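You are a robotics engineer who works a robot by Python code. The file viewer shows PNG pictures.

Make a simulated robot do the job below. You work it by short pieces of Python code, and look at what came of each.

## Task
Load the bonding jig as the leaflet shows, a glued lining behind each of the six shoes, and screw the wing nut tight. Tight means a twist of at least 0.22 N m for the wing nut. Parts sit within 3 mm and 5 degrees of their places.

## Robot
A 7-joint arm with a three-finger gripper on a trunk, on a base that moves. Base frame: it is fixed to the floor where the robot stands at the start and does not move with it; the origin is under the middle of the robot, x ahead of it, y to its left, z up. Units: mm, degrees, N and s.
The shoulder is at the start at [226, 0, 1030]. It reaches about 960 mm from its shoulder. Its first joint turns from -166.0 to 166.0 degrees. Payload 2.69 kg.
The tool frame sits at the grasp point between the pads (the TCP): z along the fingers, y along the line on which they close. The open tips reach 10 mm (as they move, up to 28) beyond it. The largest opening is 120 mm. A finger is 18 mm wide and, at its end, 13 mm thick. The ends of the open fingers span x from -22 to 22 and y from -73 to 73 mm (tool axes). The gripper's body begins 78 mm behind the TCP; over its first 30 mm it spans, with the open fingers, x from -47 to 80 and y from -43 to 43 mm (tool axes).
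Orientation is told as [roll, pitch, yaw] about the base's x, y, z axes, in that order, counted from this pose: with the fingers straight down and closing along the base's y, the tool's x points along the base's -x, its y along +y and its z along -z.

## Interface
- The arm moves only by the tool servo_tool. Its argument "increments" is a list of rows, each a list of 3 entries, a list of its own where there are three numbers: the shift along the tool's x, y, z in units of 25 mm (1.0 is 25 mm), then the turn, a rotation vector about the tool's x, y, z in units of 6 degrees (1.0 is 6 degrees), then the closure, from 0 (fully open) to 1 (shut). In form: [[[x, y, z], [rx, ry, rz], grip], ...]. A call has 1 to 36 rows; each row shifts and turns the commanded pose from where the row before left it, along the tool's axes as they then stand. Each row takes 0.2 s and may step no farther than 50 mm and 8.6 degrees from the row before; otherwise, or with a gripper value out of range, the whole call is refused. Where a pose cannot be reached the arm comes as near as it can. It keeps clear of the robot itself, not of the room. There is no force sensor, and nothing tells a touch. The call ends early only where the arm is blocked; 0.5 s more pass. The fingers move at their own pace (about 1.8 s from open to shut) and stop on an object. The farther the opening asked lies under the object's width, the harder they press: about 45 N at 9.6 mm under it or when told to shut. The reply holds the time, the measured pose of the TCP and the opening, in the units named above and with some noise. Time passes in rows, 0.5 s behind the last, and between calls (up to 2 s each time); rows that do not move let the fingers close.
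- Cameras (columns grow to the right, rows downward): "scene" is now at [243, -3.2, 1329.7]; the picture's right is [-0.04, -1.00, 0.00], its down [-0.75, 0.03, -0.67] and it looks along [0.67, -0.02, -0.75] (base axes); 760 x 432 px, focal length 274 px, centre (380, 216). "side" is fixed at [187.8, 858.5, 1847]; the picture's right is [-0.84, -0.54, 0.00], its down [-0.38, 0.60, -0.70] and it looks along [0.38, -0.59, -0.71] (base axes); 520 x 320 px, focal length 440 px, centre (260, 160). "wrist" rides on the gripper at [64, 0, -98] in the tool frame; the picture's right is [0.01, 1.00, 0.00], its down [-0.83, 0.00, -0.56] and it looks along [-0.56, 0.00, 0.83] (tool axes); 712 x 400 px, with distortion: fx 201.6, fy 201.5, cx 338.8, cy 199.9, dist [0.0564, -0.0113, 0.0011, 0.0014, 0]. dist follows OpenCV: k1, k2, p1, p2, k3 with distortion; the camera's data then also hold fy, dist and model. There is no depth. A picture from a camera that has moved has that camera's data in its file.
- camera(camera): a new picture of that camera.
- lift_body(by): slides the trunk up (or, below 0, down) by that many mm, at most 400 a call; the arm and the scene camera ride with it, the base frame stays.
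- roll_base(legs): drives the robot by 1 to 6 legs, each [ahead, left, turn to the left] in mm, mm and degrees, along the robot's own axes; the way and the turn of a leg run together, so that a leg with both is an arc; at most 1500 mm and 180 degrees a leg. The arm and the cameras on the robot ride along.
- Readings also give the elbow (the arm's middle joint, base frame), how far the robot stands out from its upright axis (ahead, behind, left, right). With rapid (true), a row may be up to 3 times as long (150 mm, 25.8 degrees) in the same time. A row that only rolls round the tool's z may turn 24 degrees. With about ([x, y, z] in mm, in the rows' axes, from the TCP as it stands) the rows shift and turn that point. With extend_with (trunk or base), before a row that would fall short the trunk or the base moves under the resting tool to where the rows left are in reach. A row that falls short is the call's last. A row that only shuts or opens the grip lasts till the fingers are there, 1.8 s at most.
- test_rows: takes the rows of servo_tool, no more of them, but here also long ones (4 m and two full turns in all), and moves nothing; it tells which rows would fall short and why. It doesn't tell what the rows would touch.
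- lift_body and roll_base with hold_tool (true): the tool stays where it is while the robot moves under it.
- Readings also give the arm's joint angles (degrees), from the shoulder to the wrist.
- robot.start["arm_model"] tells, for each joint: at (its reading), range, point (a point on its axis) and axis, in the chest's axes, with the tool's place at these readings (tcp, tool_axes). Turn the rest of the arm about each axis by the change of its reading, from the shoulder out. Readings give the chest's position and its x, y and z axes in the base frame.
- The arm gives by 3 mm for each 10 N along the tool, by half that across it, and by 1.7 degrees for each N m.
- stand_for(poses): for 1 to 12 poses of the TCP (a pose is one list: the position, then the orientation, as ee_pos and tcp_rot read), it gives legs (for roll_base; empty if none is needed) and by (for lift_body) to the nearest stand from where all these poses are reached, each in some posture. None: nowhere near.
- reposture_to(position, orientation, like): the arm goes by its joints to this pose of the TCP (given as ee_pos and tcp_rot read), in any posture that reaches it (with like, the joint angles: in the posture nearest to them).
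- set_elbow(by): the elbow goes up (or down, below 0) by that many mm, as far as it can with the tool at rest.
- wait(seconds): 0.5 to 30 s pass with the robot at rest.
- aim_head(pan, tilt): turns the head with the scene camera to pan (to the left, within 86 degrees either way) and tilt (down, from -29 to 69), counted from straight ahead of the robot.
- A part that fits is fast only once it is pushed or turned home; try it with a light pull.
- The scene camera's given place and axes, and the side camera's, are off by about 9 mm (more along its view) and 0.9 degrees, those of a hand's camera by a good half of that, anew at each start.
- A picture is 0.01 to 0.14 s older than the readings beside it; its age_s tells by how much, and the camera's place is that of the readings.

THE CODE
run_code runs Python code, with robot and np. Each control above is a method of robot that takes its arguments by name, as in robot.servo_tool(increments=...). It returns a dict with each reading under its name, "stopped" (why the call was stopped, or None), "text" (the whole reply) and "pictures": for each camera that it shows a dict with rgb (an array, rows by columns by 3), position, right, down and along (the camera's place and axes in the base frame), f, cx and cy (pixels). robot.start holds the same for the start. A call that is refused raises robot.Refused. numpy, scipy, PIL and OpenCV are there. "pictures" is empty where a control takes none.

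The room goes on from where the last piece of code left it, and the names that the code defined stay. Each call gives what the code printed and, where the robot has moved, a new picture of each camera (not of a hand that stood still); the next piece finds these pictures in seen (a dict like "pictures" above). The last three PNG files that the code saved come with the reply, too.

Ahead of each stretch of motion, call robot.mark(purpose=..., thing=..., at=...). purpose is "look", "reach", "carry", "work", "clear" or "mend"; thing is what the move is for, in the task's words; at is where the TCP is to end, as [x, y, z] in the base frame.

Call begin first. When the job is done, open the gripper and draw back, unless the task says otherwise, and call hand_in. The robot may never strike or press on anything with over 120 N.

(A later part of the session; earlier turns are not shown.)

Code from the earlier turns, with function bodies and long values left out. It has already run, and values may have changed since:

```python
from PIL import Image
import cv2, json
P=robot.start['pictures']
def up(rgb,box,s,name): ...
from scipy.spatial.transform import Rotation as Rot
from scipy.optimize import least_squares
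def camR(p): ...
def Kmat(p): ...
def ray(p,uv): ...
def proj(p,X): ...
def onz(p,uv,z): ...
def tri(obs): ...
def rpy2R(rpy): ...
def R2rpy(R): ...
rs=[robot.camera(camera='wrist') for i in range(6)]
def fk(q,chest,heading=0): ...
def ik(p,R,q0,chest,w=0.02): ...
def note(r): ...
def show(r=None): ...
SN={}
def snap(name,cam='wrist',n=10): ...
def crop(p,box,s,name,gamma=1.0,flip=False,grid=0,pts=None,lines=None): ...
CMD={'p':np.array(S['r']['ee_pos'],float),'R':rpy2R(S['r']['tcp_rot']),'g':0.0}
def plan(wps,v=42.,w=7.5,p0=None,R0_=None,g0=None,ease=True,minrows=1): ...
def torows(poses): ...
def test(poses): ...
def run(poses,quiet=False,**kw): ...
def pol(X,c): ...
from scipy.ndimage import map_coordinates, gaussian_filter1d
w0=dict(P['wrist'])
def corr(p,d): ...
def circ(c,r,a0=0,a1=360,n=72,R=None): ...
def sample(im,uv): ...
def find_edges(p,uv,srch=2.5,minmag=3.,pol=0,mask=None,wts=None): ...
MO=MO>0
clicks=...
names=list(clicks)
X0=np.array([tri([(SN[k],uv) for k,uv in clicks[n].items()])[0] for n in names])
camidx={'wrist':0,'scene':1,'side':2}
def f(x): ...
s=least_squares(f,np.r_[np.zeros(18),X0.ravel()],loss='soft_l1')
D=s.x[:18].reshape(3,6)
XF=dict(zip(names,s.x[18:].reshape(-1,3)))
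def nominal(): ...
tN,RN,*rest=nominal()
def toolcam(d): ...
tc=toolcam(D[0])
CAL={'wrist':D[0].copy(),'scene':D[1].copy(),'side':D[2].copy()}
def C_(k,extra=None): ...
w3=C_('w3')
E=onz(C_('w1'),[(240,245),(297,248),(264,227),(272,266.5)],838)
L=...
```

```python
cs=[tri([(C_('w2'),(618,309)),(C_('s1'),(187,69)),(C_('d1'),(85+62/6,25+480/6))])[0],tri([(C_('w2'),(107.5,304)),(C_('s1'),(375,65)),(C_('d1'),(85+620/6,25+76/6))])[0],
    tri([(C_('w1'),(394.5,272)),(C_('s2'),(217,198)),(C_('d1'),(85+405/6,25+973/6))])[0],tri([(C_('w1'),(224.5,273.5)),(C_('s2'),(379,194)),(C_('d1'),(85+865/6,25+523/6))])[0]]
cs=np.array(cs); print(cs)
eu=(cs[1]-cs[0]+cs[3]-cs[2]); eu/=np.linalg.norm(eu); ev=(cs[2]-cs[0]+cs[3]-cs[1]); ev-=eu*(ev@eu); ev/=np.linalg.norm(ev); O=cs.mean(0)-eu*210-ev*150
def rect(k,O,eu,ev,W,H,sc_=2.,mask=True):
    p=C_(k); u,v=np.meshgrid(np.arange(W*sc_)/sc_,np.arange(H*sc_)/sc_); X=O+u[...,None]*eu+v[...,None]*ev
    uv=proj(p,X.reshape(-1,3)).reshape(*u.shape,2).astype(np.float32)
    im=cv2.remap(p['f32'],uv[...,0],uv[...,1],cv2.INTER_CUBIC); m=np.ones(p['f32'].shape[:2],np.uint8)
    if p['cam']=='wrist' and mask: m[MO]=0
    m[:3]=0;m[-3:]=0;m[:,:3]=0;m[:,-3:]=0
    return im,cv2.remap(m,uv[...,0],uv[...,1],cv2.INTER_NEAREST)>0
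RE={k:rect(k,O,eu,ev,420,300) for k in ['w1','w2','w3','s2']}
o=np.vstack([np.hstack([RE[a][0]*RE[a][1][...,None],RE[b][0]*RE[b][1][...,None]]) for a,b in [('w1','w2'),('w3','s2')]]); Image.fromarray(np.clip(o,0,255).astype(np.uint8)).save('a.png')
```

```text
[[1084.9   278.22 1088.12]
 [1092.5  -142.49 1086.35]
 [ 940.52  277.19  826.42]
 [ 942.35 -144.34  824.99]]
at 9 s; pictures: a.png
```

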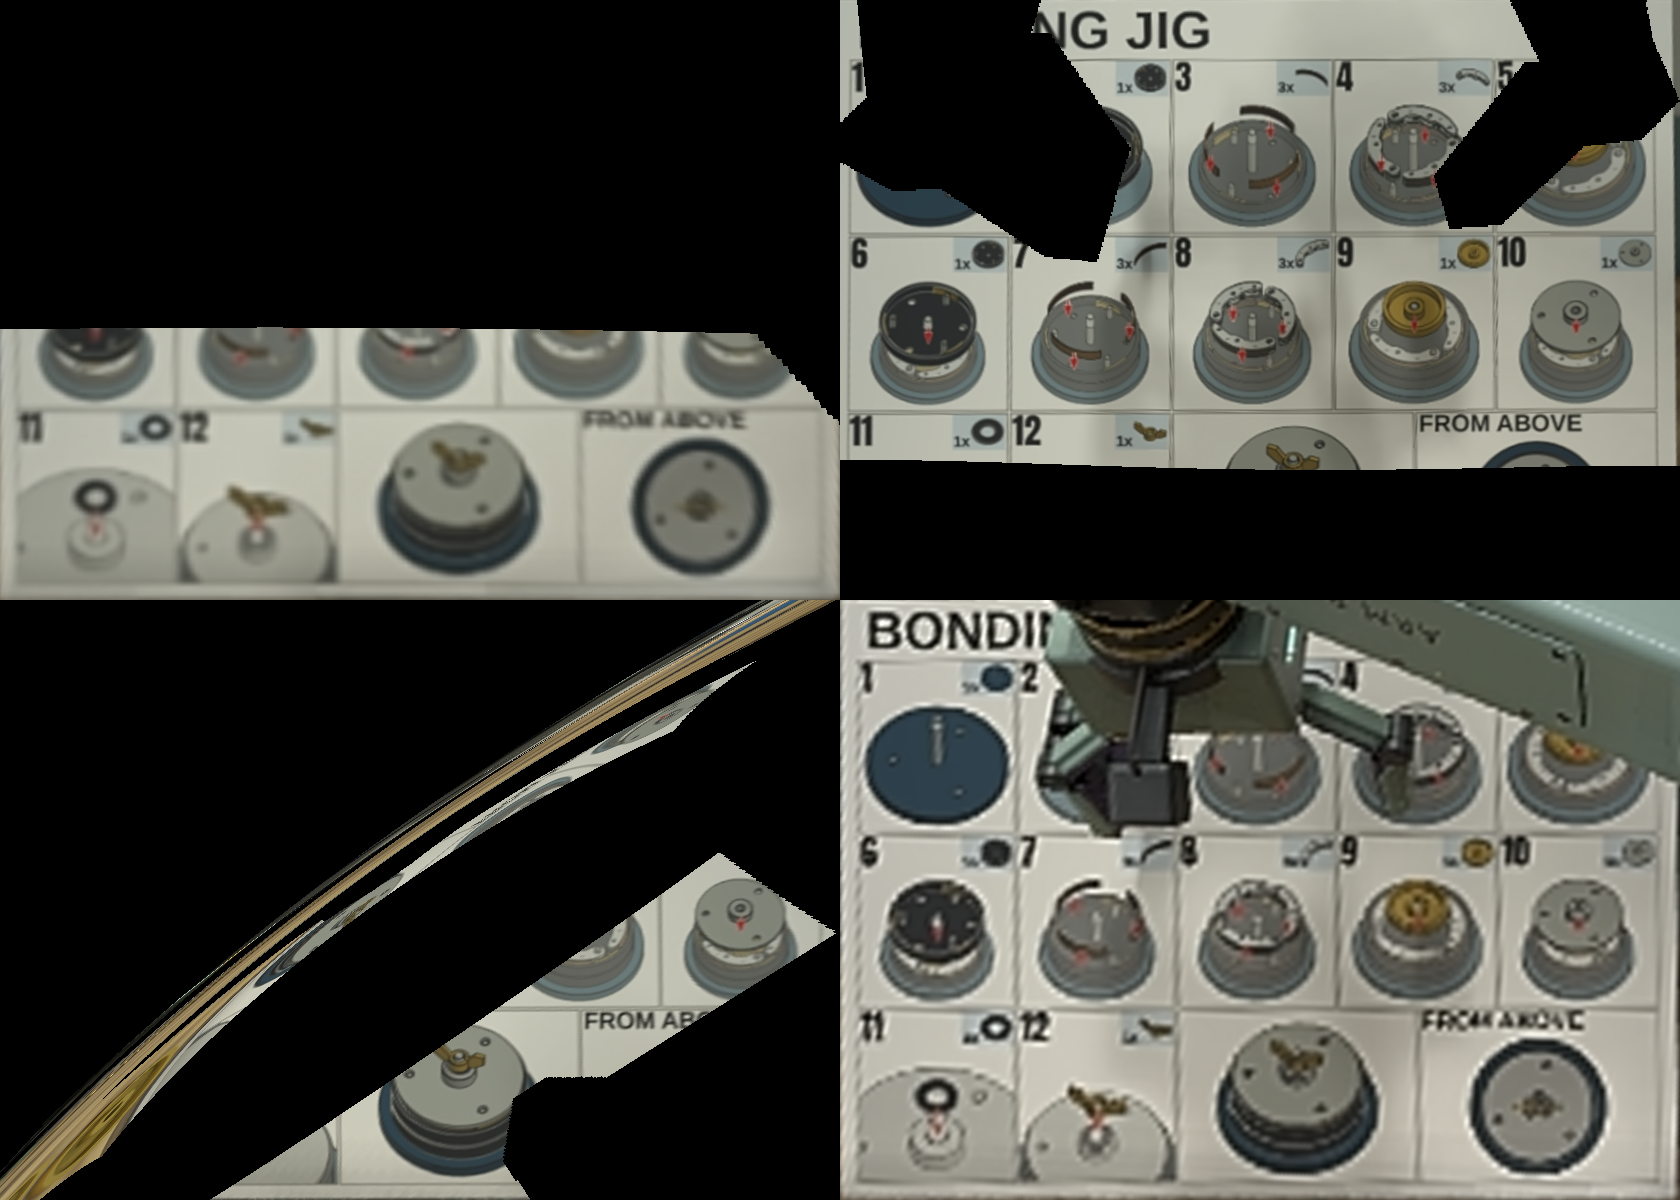

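```python
RE['w3'][1][:] &= (np.add.outer(np.arange(600)*1.45,np.arange(840))>1000)
BL={'w1':2.2,'w2':.7,'w3':1.2,'s2':2.6}
def match(a,b,cx,cy,h=26):
    A,ma=RE[a];B,mb=RE[b]; sl=np.s_[cy-h-6:cy+h+6,cx-h-6:cx+h+6]
    if not(ma[sl].all() and mb[sl].all()): return None
    sg=max(BL[a],BL[b])+.5
    def pre(I,k):
        g=I.mean(-1).astype(np.float32); return cv2.GaussianBlur(g,(0,0),np.sqrt(sg**2-BL[k]**2))[sl]
    ta=pre(A,a)[6:-6,6:-6]; tb=pre(B,b); gy,gx=np.gradient(ta); ev_=np.linalg.eigvalsh([[np.mean(gx*gx),np.mean(gx*gy)],[np.mean(gx*gy),np.mean(gy*gy)]])
    if ev_[0]<2: return None
    try: cc,W=cv2.findTransformECC(ta,tb,np.array([[1,0,6],[0,1,6]],np.float32),cv2.MOTION_TRANSLATION,(3,60,1e-6),None,1)
    except Exception: return None
    if cc<.96: return None
    return W[:,2]-6
PM=[]
for a,b in [('w2','w1'),('w2','w3'),('w1','w3'),('w2','s2'),('w1','s2')]:
    n0=len(PM)
    for cy in range(34,567,26):
        for cx in range(34,807,30):
            if b=='s2' and cy<270: continue
            d=match(a,b,cx,cy)
            if d is None: continue
            PM.append((a,b,proj(C_(a),O+eu*cx/2+ev*cy/2)[0],proj(C_(b),O+eu*(cx+d[0])/2+ev*(cy+d[1])/2)[0]))
    print(a,b,len(PM)-n0)
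PMg={}
for a,b,ua,ub in PM: PMg.setdefault((a,b),[]).append(np.r_[ua,ub])
PMg={k:np.array(v) for k,v in PMg.items()}
FC=[('S','t',1,(234.9,172.2)),('S','t',-1,(243.6,199.6)),('S','b',1,(177,229.8)),('S','b',-1,(194.5,261.5)),('D1','t',1,(458.6,151)),('D1','t',-1,(448,181.7)),('D2','t',1,(443.6,193.5)),('D2','t',-1,(435.3,216.6)),('D1','b',1,(533,202)),('D1','b',-1,(509,239.7)),('D2','b',1,(498,255.7)),('D2','b',-1,(481.5,281.7))]
class Par:
    def __init__(s,**kw): s.v={k:np.atleast_1d(np.array(v,float)) for k,v in kw.items()}
    def pack(s,keys): return np.concatenate([s.v[k] for k in keys])
    def un(s,x,keys):
        d=dict(s.v); i=0
        for k in keys: n=len(s.v[k]); d[k]=x[i:i+n]; i+=n
        return d
nl=np.cross(eu,ev)
V=Par(wrist=CAL['wrist'],scene=CAL['scene'],side=CAL['side'],tool=np.zeros(6),pl=[0,0,0],fing=[60,8,-40,9,8.5,13],base=[649.5,58.4,845,75.5],stud=[920.8,4.6],pin=[-9,46.5,849],cN=XF['cN'][:2],cF=XF['cF'][:2],cone=[849,36.5,31,12.1,5.4],lid=[842,-13,838,61],
      **{k:np.zeros(6) for k in ['w0','w1','w2','w3','s1','s2']})
def cams(v): 
    return {k:corr(corr(SN[k],v[SN[k]['cam']]),v.get(k,np.zeros(6))) for k in ['w0','w1','w2','w3','s1','s2','d1']}
def curves(v):
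    b=v['base']; out=[]
    for k,a0,a1 in [('w3',0,355),('w1',-80,80),('w0',-60,120),('s2',-60,100)]: out.append((k,circ(b[:3],b[3],a0,a1,60),dict(wts=None)))
    out.append(('w3',circ([b[0],b[1],v['stud'][0]],v['stud'][1],-170,-10,12),{}))
    for c in ['cN','cF']:
        cc=[*v[c],v['cone'][0]]
        for j in (1,2,3,4): out.append(('w3',circ(cc,v['cone'][j],0,355,[0,40,40,20,12][j]),dict(srch=1.8)))
        out.append(('w1',circ(cc,v['cone'][2],-70,70,14),dict(srch=1.2)))
    l=v['lid']
    for k in ['w1','w0','s2','w3']: out.append((k,circ(l[:3],l[3],-80 if k!='w3' else -150,80 if k!='w3' else 150,30),dict(srch=1.8)))
    return out
def resid(v,ED,sig):
    cm=cams(v); res={}
    res['edge']=np.concatenate([((proj(cm[k],X)-e)*n).sum(1)[ok]/.25 for (k,X,_),(e,n,ok) in zip(curves(v),ED)])
    n_=nl+eu*v['pl'][0]/100+ev*v['pl'][1]/100; O_=O+eu*210+ev*200+nl*v['pl'][2]; r=[]
    for (a,b),U in PMg.items():
        d=ray(cm[a],U[:,:2]); X=cm[a]['position']+d*(((O_-cm[a]['position'])@n_)/(d@n_))[:,None]
        if b=='w3':
            d=ray(cm[b],U[:,2:]); X=cm[b]['position']+d*(((O_-cm[b]['position'])@n_)/(d@n_))[:,None]; r.append((proj(cm[a],X)-U[:,:2]).ravel()/.3)
        else: r.append((proj(cm[b],X)-U[:,2:]).ravel()/.3)
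    res['leaf']=np.concatenate(r); r=[]
    b=v['base']; pts={'pB':circ([b[0],b[1],v['pin'][2]],v['pin'][1],v['pin'][0],v['pin'][0]+240,3)[0],'pA':circ([b[0],b[1],v['pin'][2]],v['pin'][1],v['pin'][0],v['pin'][0]+240,3)[1],'pC':circ([b[0],b[1],v['pin'][2]],v['pin'][1],v['pin'][0],v['pin'][0]+240,3)[2],
       'stud':[b[0],b[1],v['stud'][0]],'cN':[*v['cN'],v['cone'][0]],'cF':[*v['cF'],v['cone'][0]]}
    for n,X in pts.items():
        for k,uv in clicks[n].items(): r+=list((proj(cm[k],X)[0]-uv)/.25)
    res['pts']=np.array(r); tc=corr(toolcam(v['wrist']),v['tool']); F=v['fing']; r=[]
    for fn,tb,sg,uv in FC:
        r+=list((proj(tc,[{'S':0,'D1':F[5],'D2':-F[5]}[fn]+sg*F[3 if tb=='t' else 4],-F[0] if fn=='S' else F[0],F[1 if tb=='t' else 2]])[0]-uv)/.35)
    res['fing']=np.array(r)
    res['prior']=np.concatenate([v['wrist']/[3,3,4,.4,.4,.4],v['scene']/[6,6,9,.7,.7,.7],v['side']/[6,6,9,.7,.7,.7],v['tool']/[.35,.35,.35,.07,.07,.07],[(F[0]-60.2)/.6]]+[v[k]/np.array(sig) for k in ['w0','w1','w2','w3','s1','s2']])
    return res
for sig in ([.02]*3+[.003]*3,[.6]*3+[.12]*3):
    keys=list(V.v)
    for it in range(2):
        cm=cams(V.v); ED=[find_edges(cm[k],proj(cm[k],X),mask=MO if k[0]=='w' else None,**kw) for k,X,kw in curves(V.v)]
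        s=least_squares(lambda x:np.concatenate(list(resid(V.un(x,keys),ED,sig).values())),V.pack(keys),loss='soft_l1',max_nfev=15); V.v=V.un(s.x,keys)
    print('sig',sig,'cost',s.cost,{k:(len(r),round(float(np.sqrt(np.mean(r**2))),2)) for k,r in resid(V.v,ED,sig).items()}); print(V.v)
    if sig[0]<.1: Vtight={k:v.copy() for k,v in V.v.items()}
```

```text
w2 w1 38
w2 w3 9
w1 w3 7
w2 s2 47
w1 s2 57
sig [0.02, 0.02, 0.02, 0.003, 0.003, 0.003] cost 327.6299458060803 {'edge': (569, 1.47), 'leaf': (316, 0.52), 'pts': (54, 1.28), 'fing': (24, 2.03), 'prior': (61, 1.24)}
{'wrist': array([-2.73,  1.17,  3.02, -0.26,  0.22, -0.11]), 'scene': array([-3.86, -5.19,  5.7 , -0.38,  0.2 ,  0.35]), 'side': array([-0.1 , -0.47,  0.54, -0.19,  0.38,  0.5 ]), 'tool': array([-0.53,  1.6 ,  0.54,  0.17,  0.01,  0.03]), 'pl': array([-0.51,  0.09, -1.43]), 'fing': array([ 61.54,   8.01, -39.65,   9.02,   8.65,  13.09]), 'base': array([648.98,  58.37, 845.88,  75.03]), 'stud': array([920.8 ,   4.35]), 'pin': array([ -9.32,  46.54, 848.04]), 'cN': array([776.76, 124.28]), 'cF': array([866.99, 128.27]), 'cone': array([847.89,  36.49,  30.99,  12.05,   5.44]), 'lid': array([842.21, -12.68, 838.4 ,  59.83]), 'w0': array([-0.02, -0.01, -0.  ,  0.  , -0.01,  0.  ]), 'w1': array([ 0.11,  0.  ,  0.  , -0.  ,  0.01,  0.  ]), 'w2': array([-0.01, -0.01, -0.  , -0.  , -0.  ,  0.  ]), 'w3': array([ 0., -0.,  0.,  0.,  0., -0.]), 's1': array([ 0., -0.,  0.,  0.,  0.,  0.]), 's2': array([-0., -0., -0., -0., -0., -0.])}
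sig [0.6, 0.6, 0.6, 0.12, 0.12, 0.12] cost 232.09503172081378 {'edge': (573, 1.28), 'leaf': (316, 0.35), 'pts': (54, 1.19), 'fing': (24, 1.27), 'prior': (61, 1.25)}
{'wrist': array([-3.33,  2.13,  3.6 , -0.05,  0.26, -0.04]), 'scene': array([  0.77, -10.52,   4.68,  -0.83,  -0.1 ,   0.27]), 'side': array([ 0.42,  0.69,  3.36, -0.14,  0.39,  0.7 ]), 'tool': array([-0.1 ,  0.2 ,  0.12,  0.51,  0.01, -0.03]), 'pl': array([-0.44,  0.99, -0.83]), 'fing': array([ 62.52,  11.22, -37.85,   9.22,   8.72,  13.25]), 'base': array([648.88,  57.93, 846.34,  74.77]), 'stud': array([921.63,   4.35]), 'pin': array([ -9.34,  46.57, 847.5 ]), 'cN': array([775.62, 123.73]), 'cF': array([865.2 , 127.88]), 'cone': array([849.1 ,  36.24,  30.79,  11.97,   5.4 ]), 'lid': array([842.11, -13.01, 838.07,  59.86]), 'w0': array([-0.8 ,  0.49, -0.16, -0.15, -0.03,  0.16]), 'w1': array([ 0.41, -0.55, -0.97, -0.14,  0.03,  0.02]), 'w2': array([ 0.09, -0.31,  0.27,  0.05, -0.05,  0.07]), 'w3': array([ 0.26, -0.14,  0.14, -0.08,  0.04, -0.18]), 's1': array([-0.05,  0.01,  0.07,  0.02,  0.01, -0.06]), 's2': array([ 0.05, -0.06, -0.05, -0.04, -0.01,  0.07])}
at 9 s; pictures: none, as the robot has not moved
```

```python
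V.v={k:v.copy() for k,v in Vtight.items()}; V.v['fb']=np.zeros(2); V.v['intr']=np.zeros(4)
_res=resid
def intr(p,v):
    if p['cam']!='wrist': return p
    q=dict(p); q['f']=p['f']+v['intr'][0]; q['fy']=p['fy']+v['intr'][0]; q['cx']=p['cx']+v['intr'][1]; q['cy']=p['cy']+v['intr'][2]; q['dist']=p['dist']+np.array([v['intr'][3],0,0,0,0]); return q
def cams(v): 
    return {k:intr(corr(corr(SN[k],v[SN[k]['cam']]),v.get(k,np.zeros(6))),v) for k in ['w0','w1','w2','w3','s1','s2','d1']}
def resid2(v,ED,sig,si):
    res=_res(v,ED,sig); tc=intr(corr(toolcam(v['wrist']),v['tool']),v); F=v['fing']; r=[]
    for fn,tb,sg,uv in FC:
        r+=list((proj(tc,[{'S':0,'D1':F[5],'D2':-F[5]}[fn]+sg*F[3 if tb=='t' else 4]+(v['fb'][0] if tb=='b' else 0),(-1 if fn=='S' else 1)*(F[0]+(v['fb'][1] if tb=='b' else 0)),F[1 if tb=='t' else 2]])[0]-uv)/.35)
    res['fing']=np.array(r); res['p2']=np.r_[v['fb']/1.0,v['intr']/np.array([1,1,1,.003])/si]; return res
OUT={}
for nm,sig,si in (('tight',[.02]*3+[.003]*3,.02),('intr',[.02]*3+[.003]*3,1.),('loose',[.6]*3+[.12]*3,.02)):
    keys=list(V.v)
    for k in ['w0','w1','w2','w3','s1','s2']: V.v[k]=np.zeros(6)
    V.v['intr']=np.zeros(4)
    for it in range(2):
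        cm=cams(V.v); ED=[find_edges(cm[k],proj(cm[k],X),mask=MO if k[0]=='w' else None,**kw) for k,X,kw in curves(V.v)]
        s=least_squares(lambda x:np.concatenate(list(resid2(V.un(x,keys),ED,sig,si).values())),V.pack(keys),loss='soft_l1',max_nfev=20,x_scale='jac'); V.v=V.un(s.x,keys)
    print(nm,'cost',s.cost,{k:(len(r),round(float(np.sqrt(np.mean(r**2))),2)) for k,r in resid2(V.v,ED,sig,si).items()}); print({k:v.round(2).tolist() for k,v in V.v.items() if np.abs(v).max()>.03}); OUT[nm]={k:v.copy() for k,v in V.v.items()}
    cm=cams(V.v); print([(k,round(float(np.sqrt(np.mean(((proj(cm[k],X)-e)*n).sum(1)[ok]**2))),2)) for (k,X,_),(e,n,ok) in zip(curves(V.v),ED)])
```

```text
tight cost 255.0406498179945 {'edge': (569, 1.33), 'leaf': (316, 0.39), 'pts': (54, 1.28), 'fing': (24, 0.73), 'prior': (61, 0.9), 'p2': (6, 0.45)}
{'wrist': [-2.39, 1.02, 3.27, -0.25, 0.2, -0.14], 'scene': [0.16, -12.86, 4.16, -1.02, -0.07, 0.19], 'side': [0.76, 0.85, -1.43, -0.16, 0.34, 0.62], 'tool': [-0.78, 0.19, 0.12, 0.02, -0.04, 0.04], 'pl': [-0.52, 0.87, -0.94], 'fing': [61.75, 9.91, -38.18, 9.28, 8.7, 13.27], 'base': [649.24, 58.37, 845.38, 75.14], 'stud': [920.43, 4.34], 'pin': [-9.31, 46.73, 846.84], 'cN': [777.0, 124.37], 'cF': [867.2, 128.37], 'cone': [847.48, 36.48, 30.99, 12.05, 5.44], 'lid': [842.59, -12.78, 837.73, 59.98], 'w1': [0.08, 0.01, 0.0, -0.0, 0.01, 0.0], 'fb': [0.49, 0.85]}
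[('w3', 0.25), ('w1', 0.28), ('w0', 0.87), ('s2', 0.21), ('w3', 0.11), ('w3', 0.17), ('w3', 0.1), ('w3', 0.11), ('w3', 0.11), ('w1', 0.21), ('w3', 0.12), ('w3', 0.1), ('w3', 0.1), ('w3', 0.09), ('w1', 0.19), ('w1', 0.15), ('w0', 0.48), ('s2', 0.13), ('w3', 0.21)]
intr cost 247.1278111978403 {'edge': (568, 1.33), 'leaf': (316, 0.38), 'pts': (54, 1.27), 'fing': (24, 0.79), 'prior': (61, 0.73), 'p2': (6, 0.5)}
{'wrist': [-2.89, 1.78, 3.25, -0.29, 0.14, -0.12], 'scene': [0.46, -12.65, 3.26, -0.99, -0.05, 0.21], 'side': [0.95, 0.79, -2.82, -0.15, 0.35, 0.59], 'tool': [-0.33, 0.18, 0.12, 0.02, -0.04, 0.03], 'pl': [-0.33, 0.65, -0.97], 'fing': [61.46, 8.98, -38.88, 9.21, 8.65, 13.18], 'base': [648.94, 58.13, 845.76, 75.09], 'stud': [921.14, 4.33], 'pin': [-9.33, 46.74, 847.15], 'cN': [777.0, 124.04], 'cF': [867.42, 128.06], 'cone': [847.4, 36.56, 31.04, 12.07, 5.45], 'lid': [842.56, -13.11, 837.91, 59.97], 'w1': [0.05, 0.01, 0.0, -0.0, 0.01, 0.0], 'fb': [0.38, 0.86], 'intr': [-0.26, -0.41, 0.58, -0.0]}
[('w3', 0.26), ('w1', 0.26), ('w0', 0.89), ('s2', 0.2), ('w3', 0.11), ('w3', 0.17), ('w3', 0.09), ('w3', 0.11), ('w3', 0.1), ('w1', 0.17), ('w3', 0.12), ('w3', 0.11), ('w3', 0.09), ('w3', 0.1), ('w1', 0.18), ('w1', 0.14), ('w0', 0.45), ('s2', 0.13), ('w3', 0.19)]
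loose cost 247.44855243581327 {'edge': (576, 1.42), 'leaf': (316, 0.35), 'pts': (54, 1.27), 'fing': (24, 0.69), 'prior': (61, 0.76), 'p2': (6, 0.39)}
{'wrist': [-3.23, 0.55, 5.14, -0.16, 0.23, -0.02], 'scene': [1.26, -9.21, 4.1, -0.83, -0.06, 0.3], 'side': [0.55, 1.05, 1.18, -0.21, 0.39, 0.75], 'tool': [-0.05, 0.17, 0.11, 0.01, -0.02, -0.04], 'pl': [-0.41, 0.82, 1.93], 'fing': [61.29, 11.01, -36.7, 9.2, 8.64, 13.17], 'base': [648.73, 58.12, 843.25, 75.2], 'stud': [918.91, 4.37], 'pin': [-9.37, 46.75, 844.69], 'cN': [775.94, 124.13], 'cF': [865.8, 128.22], 'cone': [846.43, 36.36, 30.88, 12.0, 5.42], 'lid': [843.02, -13.38, 834.8, 60.2], 'w0': [-1.14, 0.38, 0.05, -0.09, 0.08, 0.2], 'w1': [0.92, -0.56, -1.5, -0.05, 0.04, 0.04], 'w2': [-0.06, -0.29, 0.36, 0.06, -0.06, 0.06], 'w3': [0.16, -0.08, -0.03, 0.02, 0.03, -0.17], 's1': [-0.06, 0.0, 0.09, 0.02, 0.01, -0.07], 's2': [0.07, -0.05, -0.07, -0.04, -0.01, 0.08], 'fb': [0.38, 0.85]}
[('w3', 0.18), ('w1', 0.1), ('w0', 0.99), ('s2', 0.2), ('w3', 0.12), ('w3', 0.16), ('w3', 0.1), ('w3', 0.11), ('w3', 0.1), ('w1', 0.07), ('w3', 0.11), ('w3', 0.11), ('w3', 0.09), ('w3', 0.09), ('w1', 0.1), ('w1', 0.15), ('w0', 0.49), ('s2', 0.14), ('w3', 0.17)]
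at 9 s; pictures: none, as the robot has not moved
```

```python
V.v=OUT['tight']; CAL={k:V.v[k].copy() for k in ['wrist','scene','side']}
TC=corr(toolcam(CAL['wrist']),V.v['tool']); XT,XR=TC['position'].copy(),camR(TC).T.copy(); print(XT,XR.round(4))
def toolpose(k):
    c=C_(k); R=camR(c).T@XR.T; return c['position']-R@XT,R
for k in ['w0','w1','w2','w3']:
    p,R=toolpose(k); print(k,p,R2rpy(R),SN[k]['tcp'],R2rpy(SN[k]['R']))
JIG=np.array(V.v['base'][:3]); PINA=V.v['pin'][0]
print('hole',tri([(C_('w1'),(72.3,167.3)),(C_('s1'),(458.4,290.4))]))
tops=[tri([(C_('w1'),a),(C_('s1'),b),(C_('w3'),c)]) for a,b,c in [((26,143),(474.7,308.8),(279,331)),((58.5,189),(472,270.7),(318.5,324)),((89,180),(438.2,280.3),(309.5,306.5))]]
for t in tops: print(t)
crop(SN['w3'],(260,280,345,332),14,'a.png',gamma=.55,grid=5)
crop(SN['d3'],(295,98,345,132),20,'b.png',gamma=.55,grid=5);
```

```text
[ 61.78  -3.01 -96.02] [[ 0.01 -0.83 -0.56]
 [ 1.    0.    0.01]
 [-0.   -0.56  0.83]]
w0 [ 402.31  263.71 1050.42] [ 0.01 -0.09  0.05] [ 401.6  262.  1050.4] [ 0.  -0.1 -0.2]
w1 [ 567.54  139.67 1050.61] [-0.    0.01  0.04] [ 567.4  138.2 1051.1] [-0.  -0.1 -0.1]
w2 [ 994.98   57.9  1029.7 ] [ -0.22 -32.11   0.13] [ 996.1   57.6 1029. ] [ -0.2 -32.1   0.1]
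w3 [663.46  40.78 949.82] [  0.03  -0.27 -80.08] [663.7  39.7 950.5] [ -0.   -0.1 -79.9]
hole (array([ 655.34, -288.51,  832.68]), [array([-0.1, -0.3]), array([-0. , -0.2])])
(array([ 610.72, -299.56,  863.92]), [array([-10.6,   3.5]), array([-0.7, -3.2]), array([-2.4, -8.2])])
(array([ 687.64, -318.85,  849.2 ]), [array([-2.8,  0.6]), array([-0.4,  0.1]), array([ 0.3, -1.4])])
(array([ 664.13, -245.66,  858.96]), [array([-1.4, -0.1]), array([-0.3,  0.2]), array([ 0.6, -0.4])])
at 9 s; pictures: a.png, b.png
```

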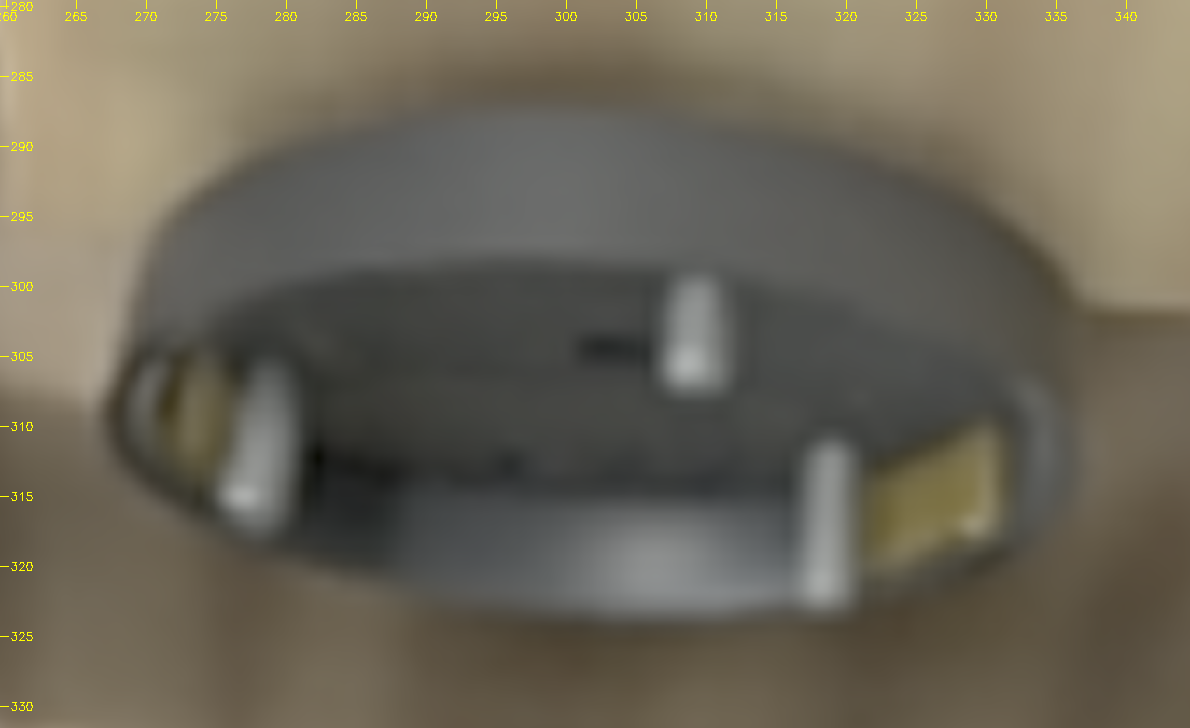

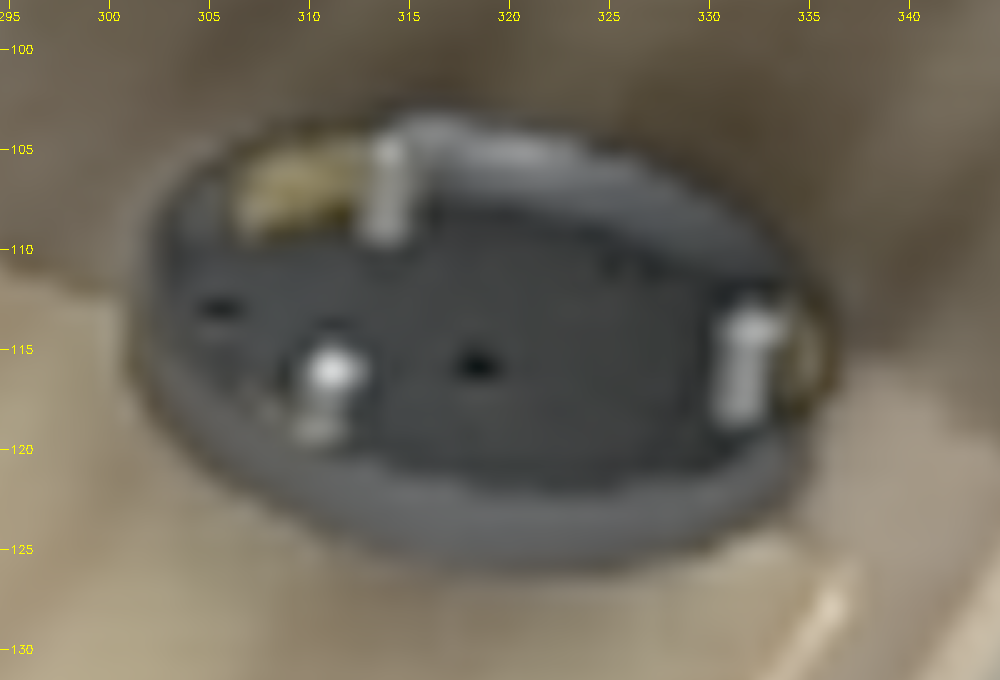

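```python
def poseR(x): return Rot.from_rotvec(np.radians([x[3],x[4],0])).as_matrix()@Rot.from_euler('z',x[5],degrees=True).as_matrix()
def pz(r,a,z): return np.array([r*np.cos(np.radians(a)),r*np.sin(np.radians(a)),z])
# ring frame: origin centre of floor top, holes at 0,120,240, posts at pa+...
obs=[('c',0,'w1',(72.3,167.3)),('c',0,'s1',(458.4,290.4)),('c',0,'d3',(318.4,115.9)),('c',0,'w3',(303.5,304.3)),
 ('h',0,'w1',(98.8,191.3)),('h',0,'s1',(446.8,270)),('h',0,'d3',(305.6,113)),('h',240,'s1',(481.5,295.6)),('h',240,'w1',(43,159)),('h',120,'s1',(446.5,307)),
 ('t',0,'w1',(58.5,189)),('t',0,'s1',(472,270.7)),('t',0,'w3',(318.6,322)),('t',0,'d3',(314,105)),
 ('t',120,'w1',(89,180)),('t',120,'s1',(438.2,280.3)),('t',120,'w3',(309,306.3)),('t',120,'d3',(311.2,116)),
 ('t',240,'w1',(26,143)),('t',240,'s1',(474.7,308.8)),('t',240,'w3',(277.3,315.7)),('t',240,'d3',(332.2,113.8))]
def f(x):
    R=poseR(x); r=[]
    for t,a,k,uv in obs:
        X={'c':np.zeros(3),'h':pz(x[8],a,0),'t':pz(x[8],a+x[6],x[7])}[t]
        r+=list(proj(C_(k),x[:3]+R@X)[0]-uv)
    return np.array(r)
s=least_squares(f,[655,-288,833,0,0,16,-58,20,46.7],loss='soft_l1',f_scale=.5); print(s.x,s.fun); RN0=s.x.copy()
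R=poseR(s.x); print(R[:,2])
for k,box,sc_,nm in [('w1',(5,115,130,215),9,'a.png'),('w3',(260,280,345,332),14,'b.png'),('s1',(425,250,505,330),10,'c.png')]:
    L=[(proj(C_(k),circ(s.x[:3]+R@[0,0,z],r,R=R)),c) for r,z,c in [(60,15,(255,0,0)),(60,-4,(0,255,0)),(56,0,(0,255,255))]]
    crop(SN[k],box,sc_,nm,gamma=.55,lines=L)
```

```text
[ 654.74 -287.55  833.6     9.5     0.59   18.06  -60.03   17.37   46.41] [-0.32 -0.36 -0.34 -0.12 -0.16 -0.28  0.9  -0.25 -0.24 -0.08 -0.22  0.04 -0.08  0.26 -0.4   0.14 -0.06  0.11 -0.04 -0.07 -0.55  0.23 -0.01  0.25
  1.1  -0.95  0.09 -0.05 -0.65 -0.07 -0.4   0.21  1.38 -0.7  -0.2  -0.2  -0.64 -0.21 -0.07  0.07  1.39 -0.39 -0.29  0.04]
[ 0.01 -0.17  0.99]
at 9 s; pictures: a.png, b.png, c.png
```

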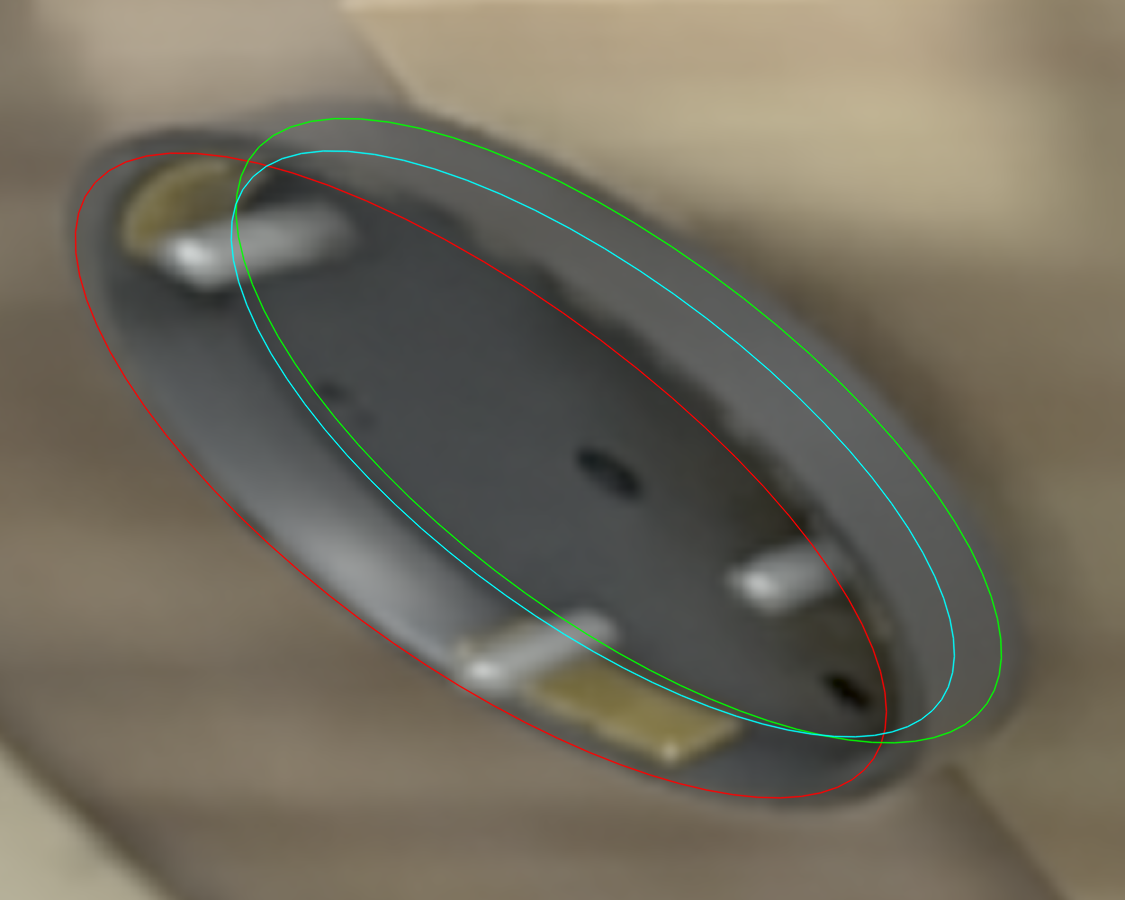

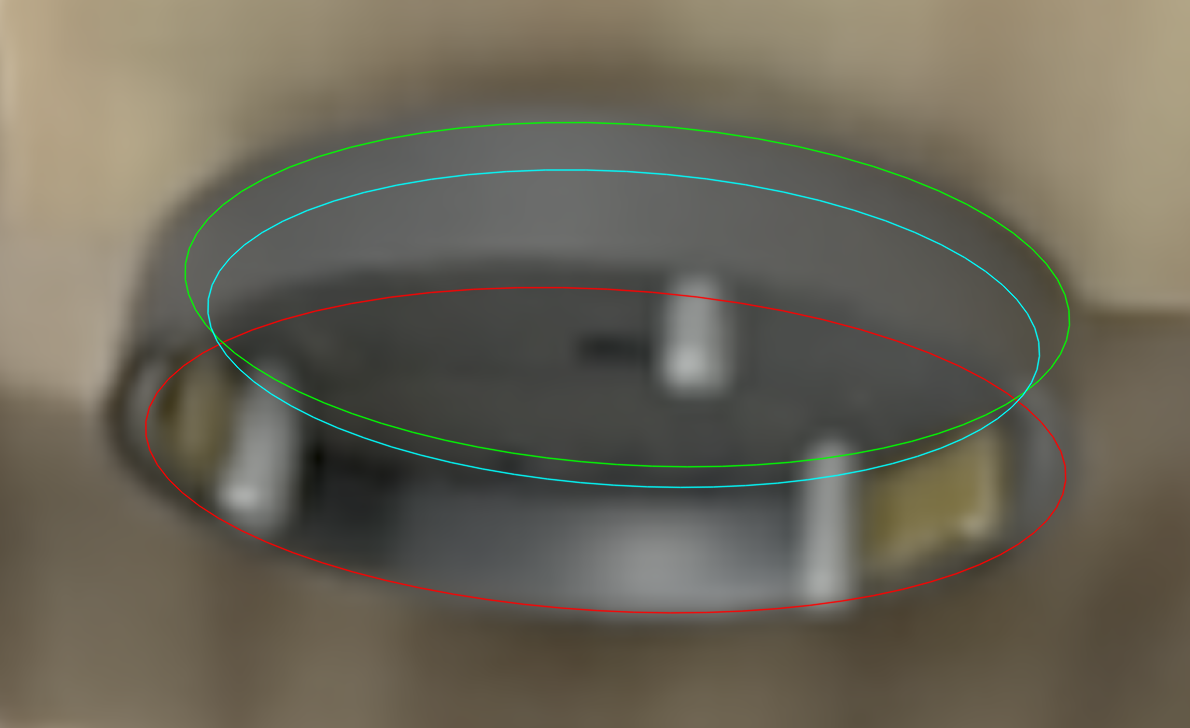

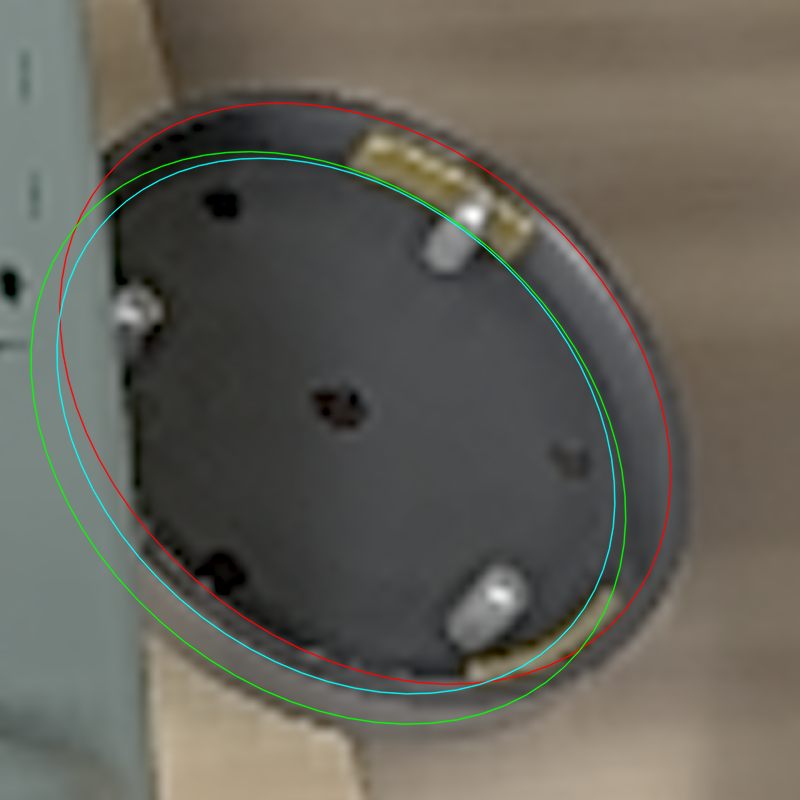

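```python
def gw(w): return float(np.clip(1-w/120.,0,1))
def frame_radial(Robj,a):
    er=Robj@pz(1,a,0); z=-Robj[:,2]; return np.c_[np.cross(er,z),er,z]
def sync(k):
    p,R=toolpose(k); e=p-CMD['p']; er=np.degrees(Rot.from_matrix(R@CMD['R'].T).as_rotvec()); print('true-cmd',e,er); return p,R
p,R=sync('w3'); CMD['p'],CMD['R']=p,R
Rr=poseR(RN0); Rg=frame_radial(Rr,0); pg=RN0[:3]+Rr@np.array([60.5,0,28+14+22])
print(pg,R2rpy(Rg))
poses=plan([([682,-60,950],None,gw(90)),(pg+[0,25,22],Rg,gw(24)),(pg,Rg,gw(24))]); test(poses)
robot.mark(purpose='reach',thing='first ring',at=list(map(float,RN0[:3]+Rr@np.array([60.5,0,30]))))
run(poses)
snap('w4',n=16);snap('s4','scene');snap('d4','side'); sync('w4')
crop(SN['w4'],(170,70,430,290),5,'a.png',gamma=.6,grid=10);
```

```text
true-cmd [-1.54  0.78 -0.18] [-0.26 -0.08 -0.08]
[ 712.93 -279.57  899.22] [  2.4    9.21 -71.75]
10 rows: every row is in reach
t 11.2 pos [715.0, -281.9, 896.0] rot [2.5, 9.4, -71.3] w 24.0 err [ 2.07 -2.33 -3.22] [ 0.21 -0.03  0.43] q [92.9, 89.9, -73.4, 125.4, -71.8, 98.5, -73.0] elb [409.2, -485.6, 1039.9] chest [292.3, -124.8, 1029.2]
true-cmd [ 2.63 -1.07 -2.59] [-0.03 -0.08  0.39]
at 11 s; pictures: scene, wrist, side, a.png
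```

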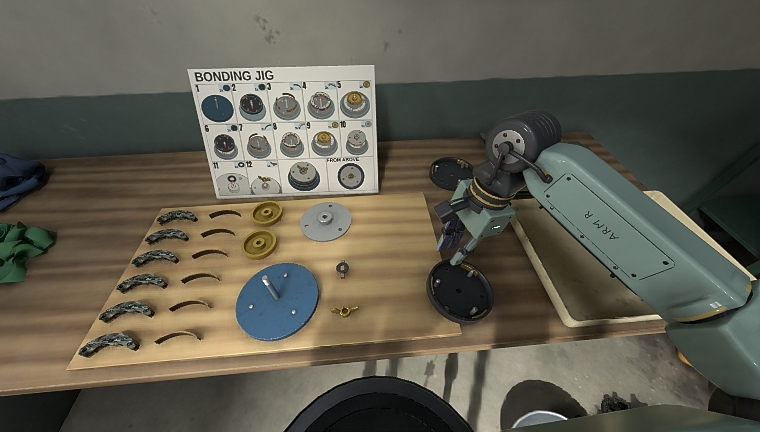

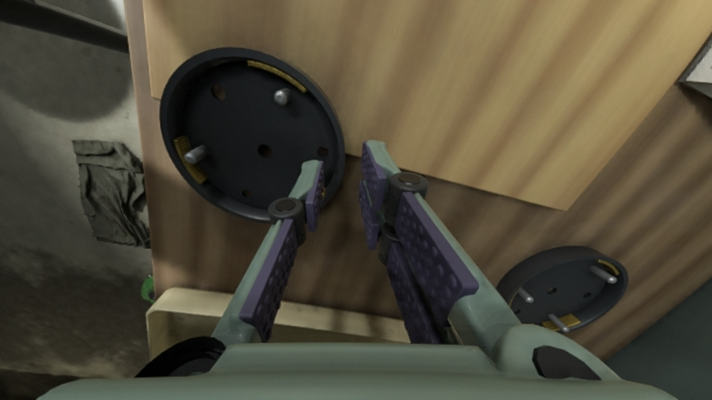

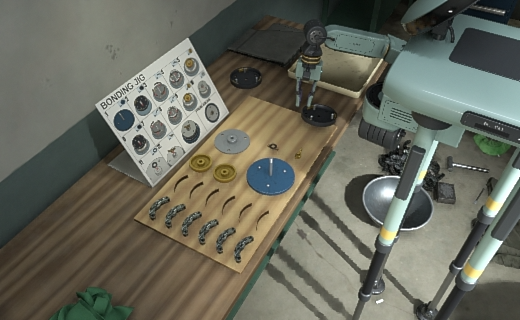

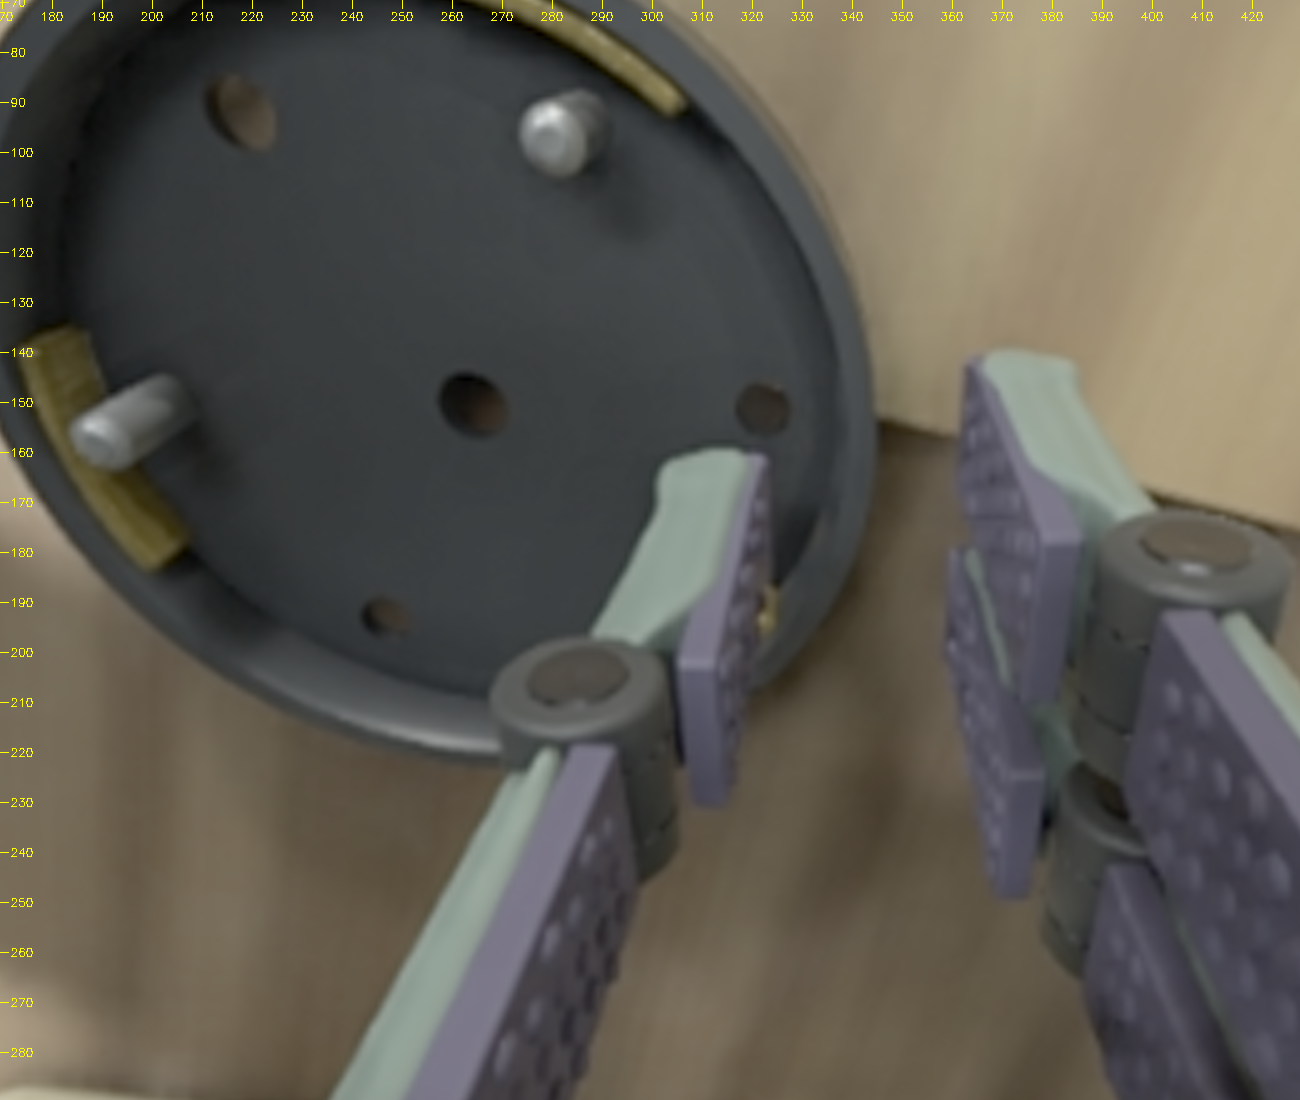

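```python
def T4(p,R): T=np.eye(4);T[:3,:3]=R;T[:3,3]=p;return T
dT=[np.eye(4),np.linalg.inv(T4([567.4,138.2,1051.1],rpy2R([0,-.1,-.1])))@T4([995,55,1030],rpy2R([0,-32,0])),
    np.linalg.inv(T4([995.7,56.6,1029.5],rpy2R([0,-32,0])))@T4([665,40,950],rpy2R([0,0,-80])),np.linalg.inv(T4(*toolpose('w3')))@T4(pg,Rg)]
ch_=[np.eye(4)]
for d in dT[1:]: ch_.append(ch_[-1]@d)
def f(x):
    T0=T4(x[:3],rpy2R(x[3:])); r=[]
    for k,c in zip(['w1','w2','w3','w4'],ch_):
        T=T0@c; p,R=toolpose(k); r+=list(p-T[:3,3])+list(np.degrees(Rot.from_matrix(R@T[:3,:3].T).as_rotvec())*3)
    return np.array(r)
s=least_squares(f,[567,139,1050,0,0,0]); print(s.x); print(s.fun.reshape(4,6)/[1,1,1,3,3,3])
T=T4(s.x[:3],rpy2R(s.x[3:]))@ch_[-1]; CMD['p'],CMD['R']=T[:3,3],T[:3,:3]; print(CMD['p'],R2rpy(CMD['R']))
crop(SN['w4'],(150,38,355,230),6,'a.png',gamma=.5,grid=10)
crop(SN['w4'],(485,235,640,345),8,'b.png',gamma=.5,grid=10)
crop(SN['s4'],(420,195,520,330),8,'c.png',gamma=.6,grid=10);
```

```text
[ 567.1   139.71 1050.09   -0.02   -0.15    0.06]
[[ 0.44 -0.03  0.52  0.02  0.15 -0.02]
 [ 0.03  0.23  0.31 -0.16 -0.06 -0.14]
 [-0.9   0.65  0.21 -0.24 -0.03 -0.24]
 [ 0.43 -0.84 -1.04 -0.27 -0.11  0.15]]
[ 715.14 -279.8   897.67] [  2.45   9.45 -71.5 ]
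at 11 s; pictures: a.png, b.png, c.png
```

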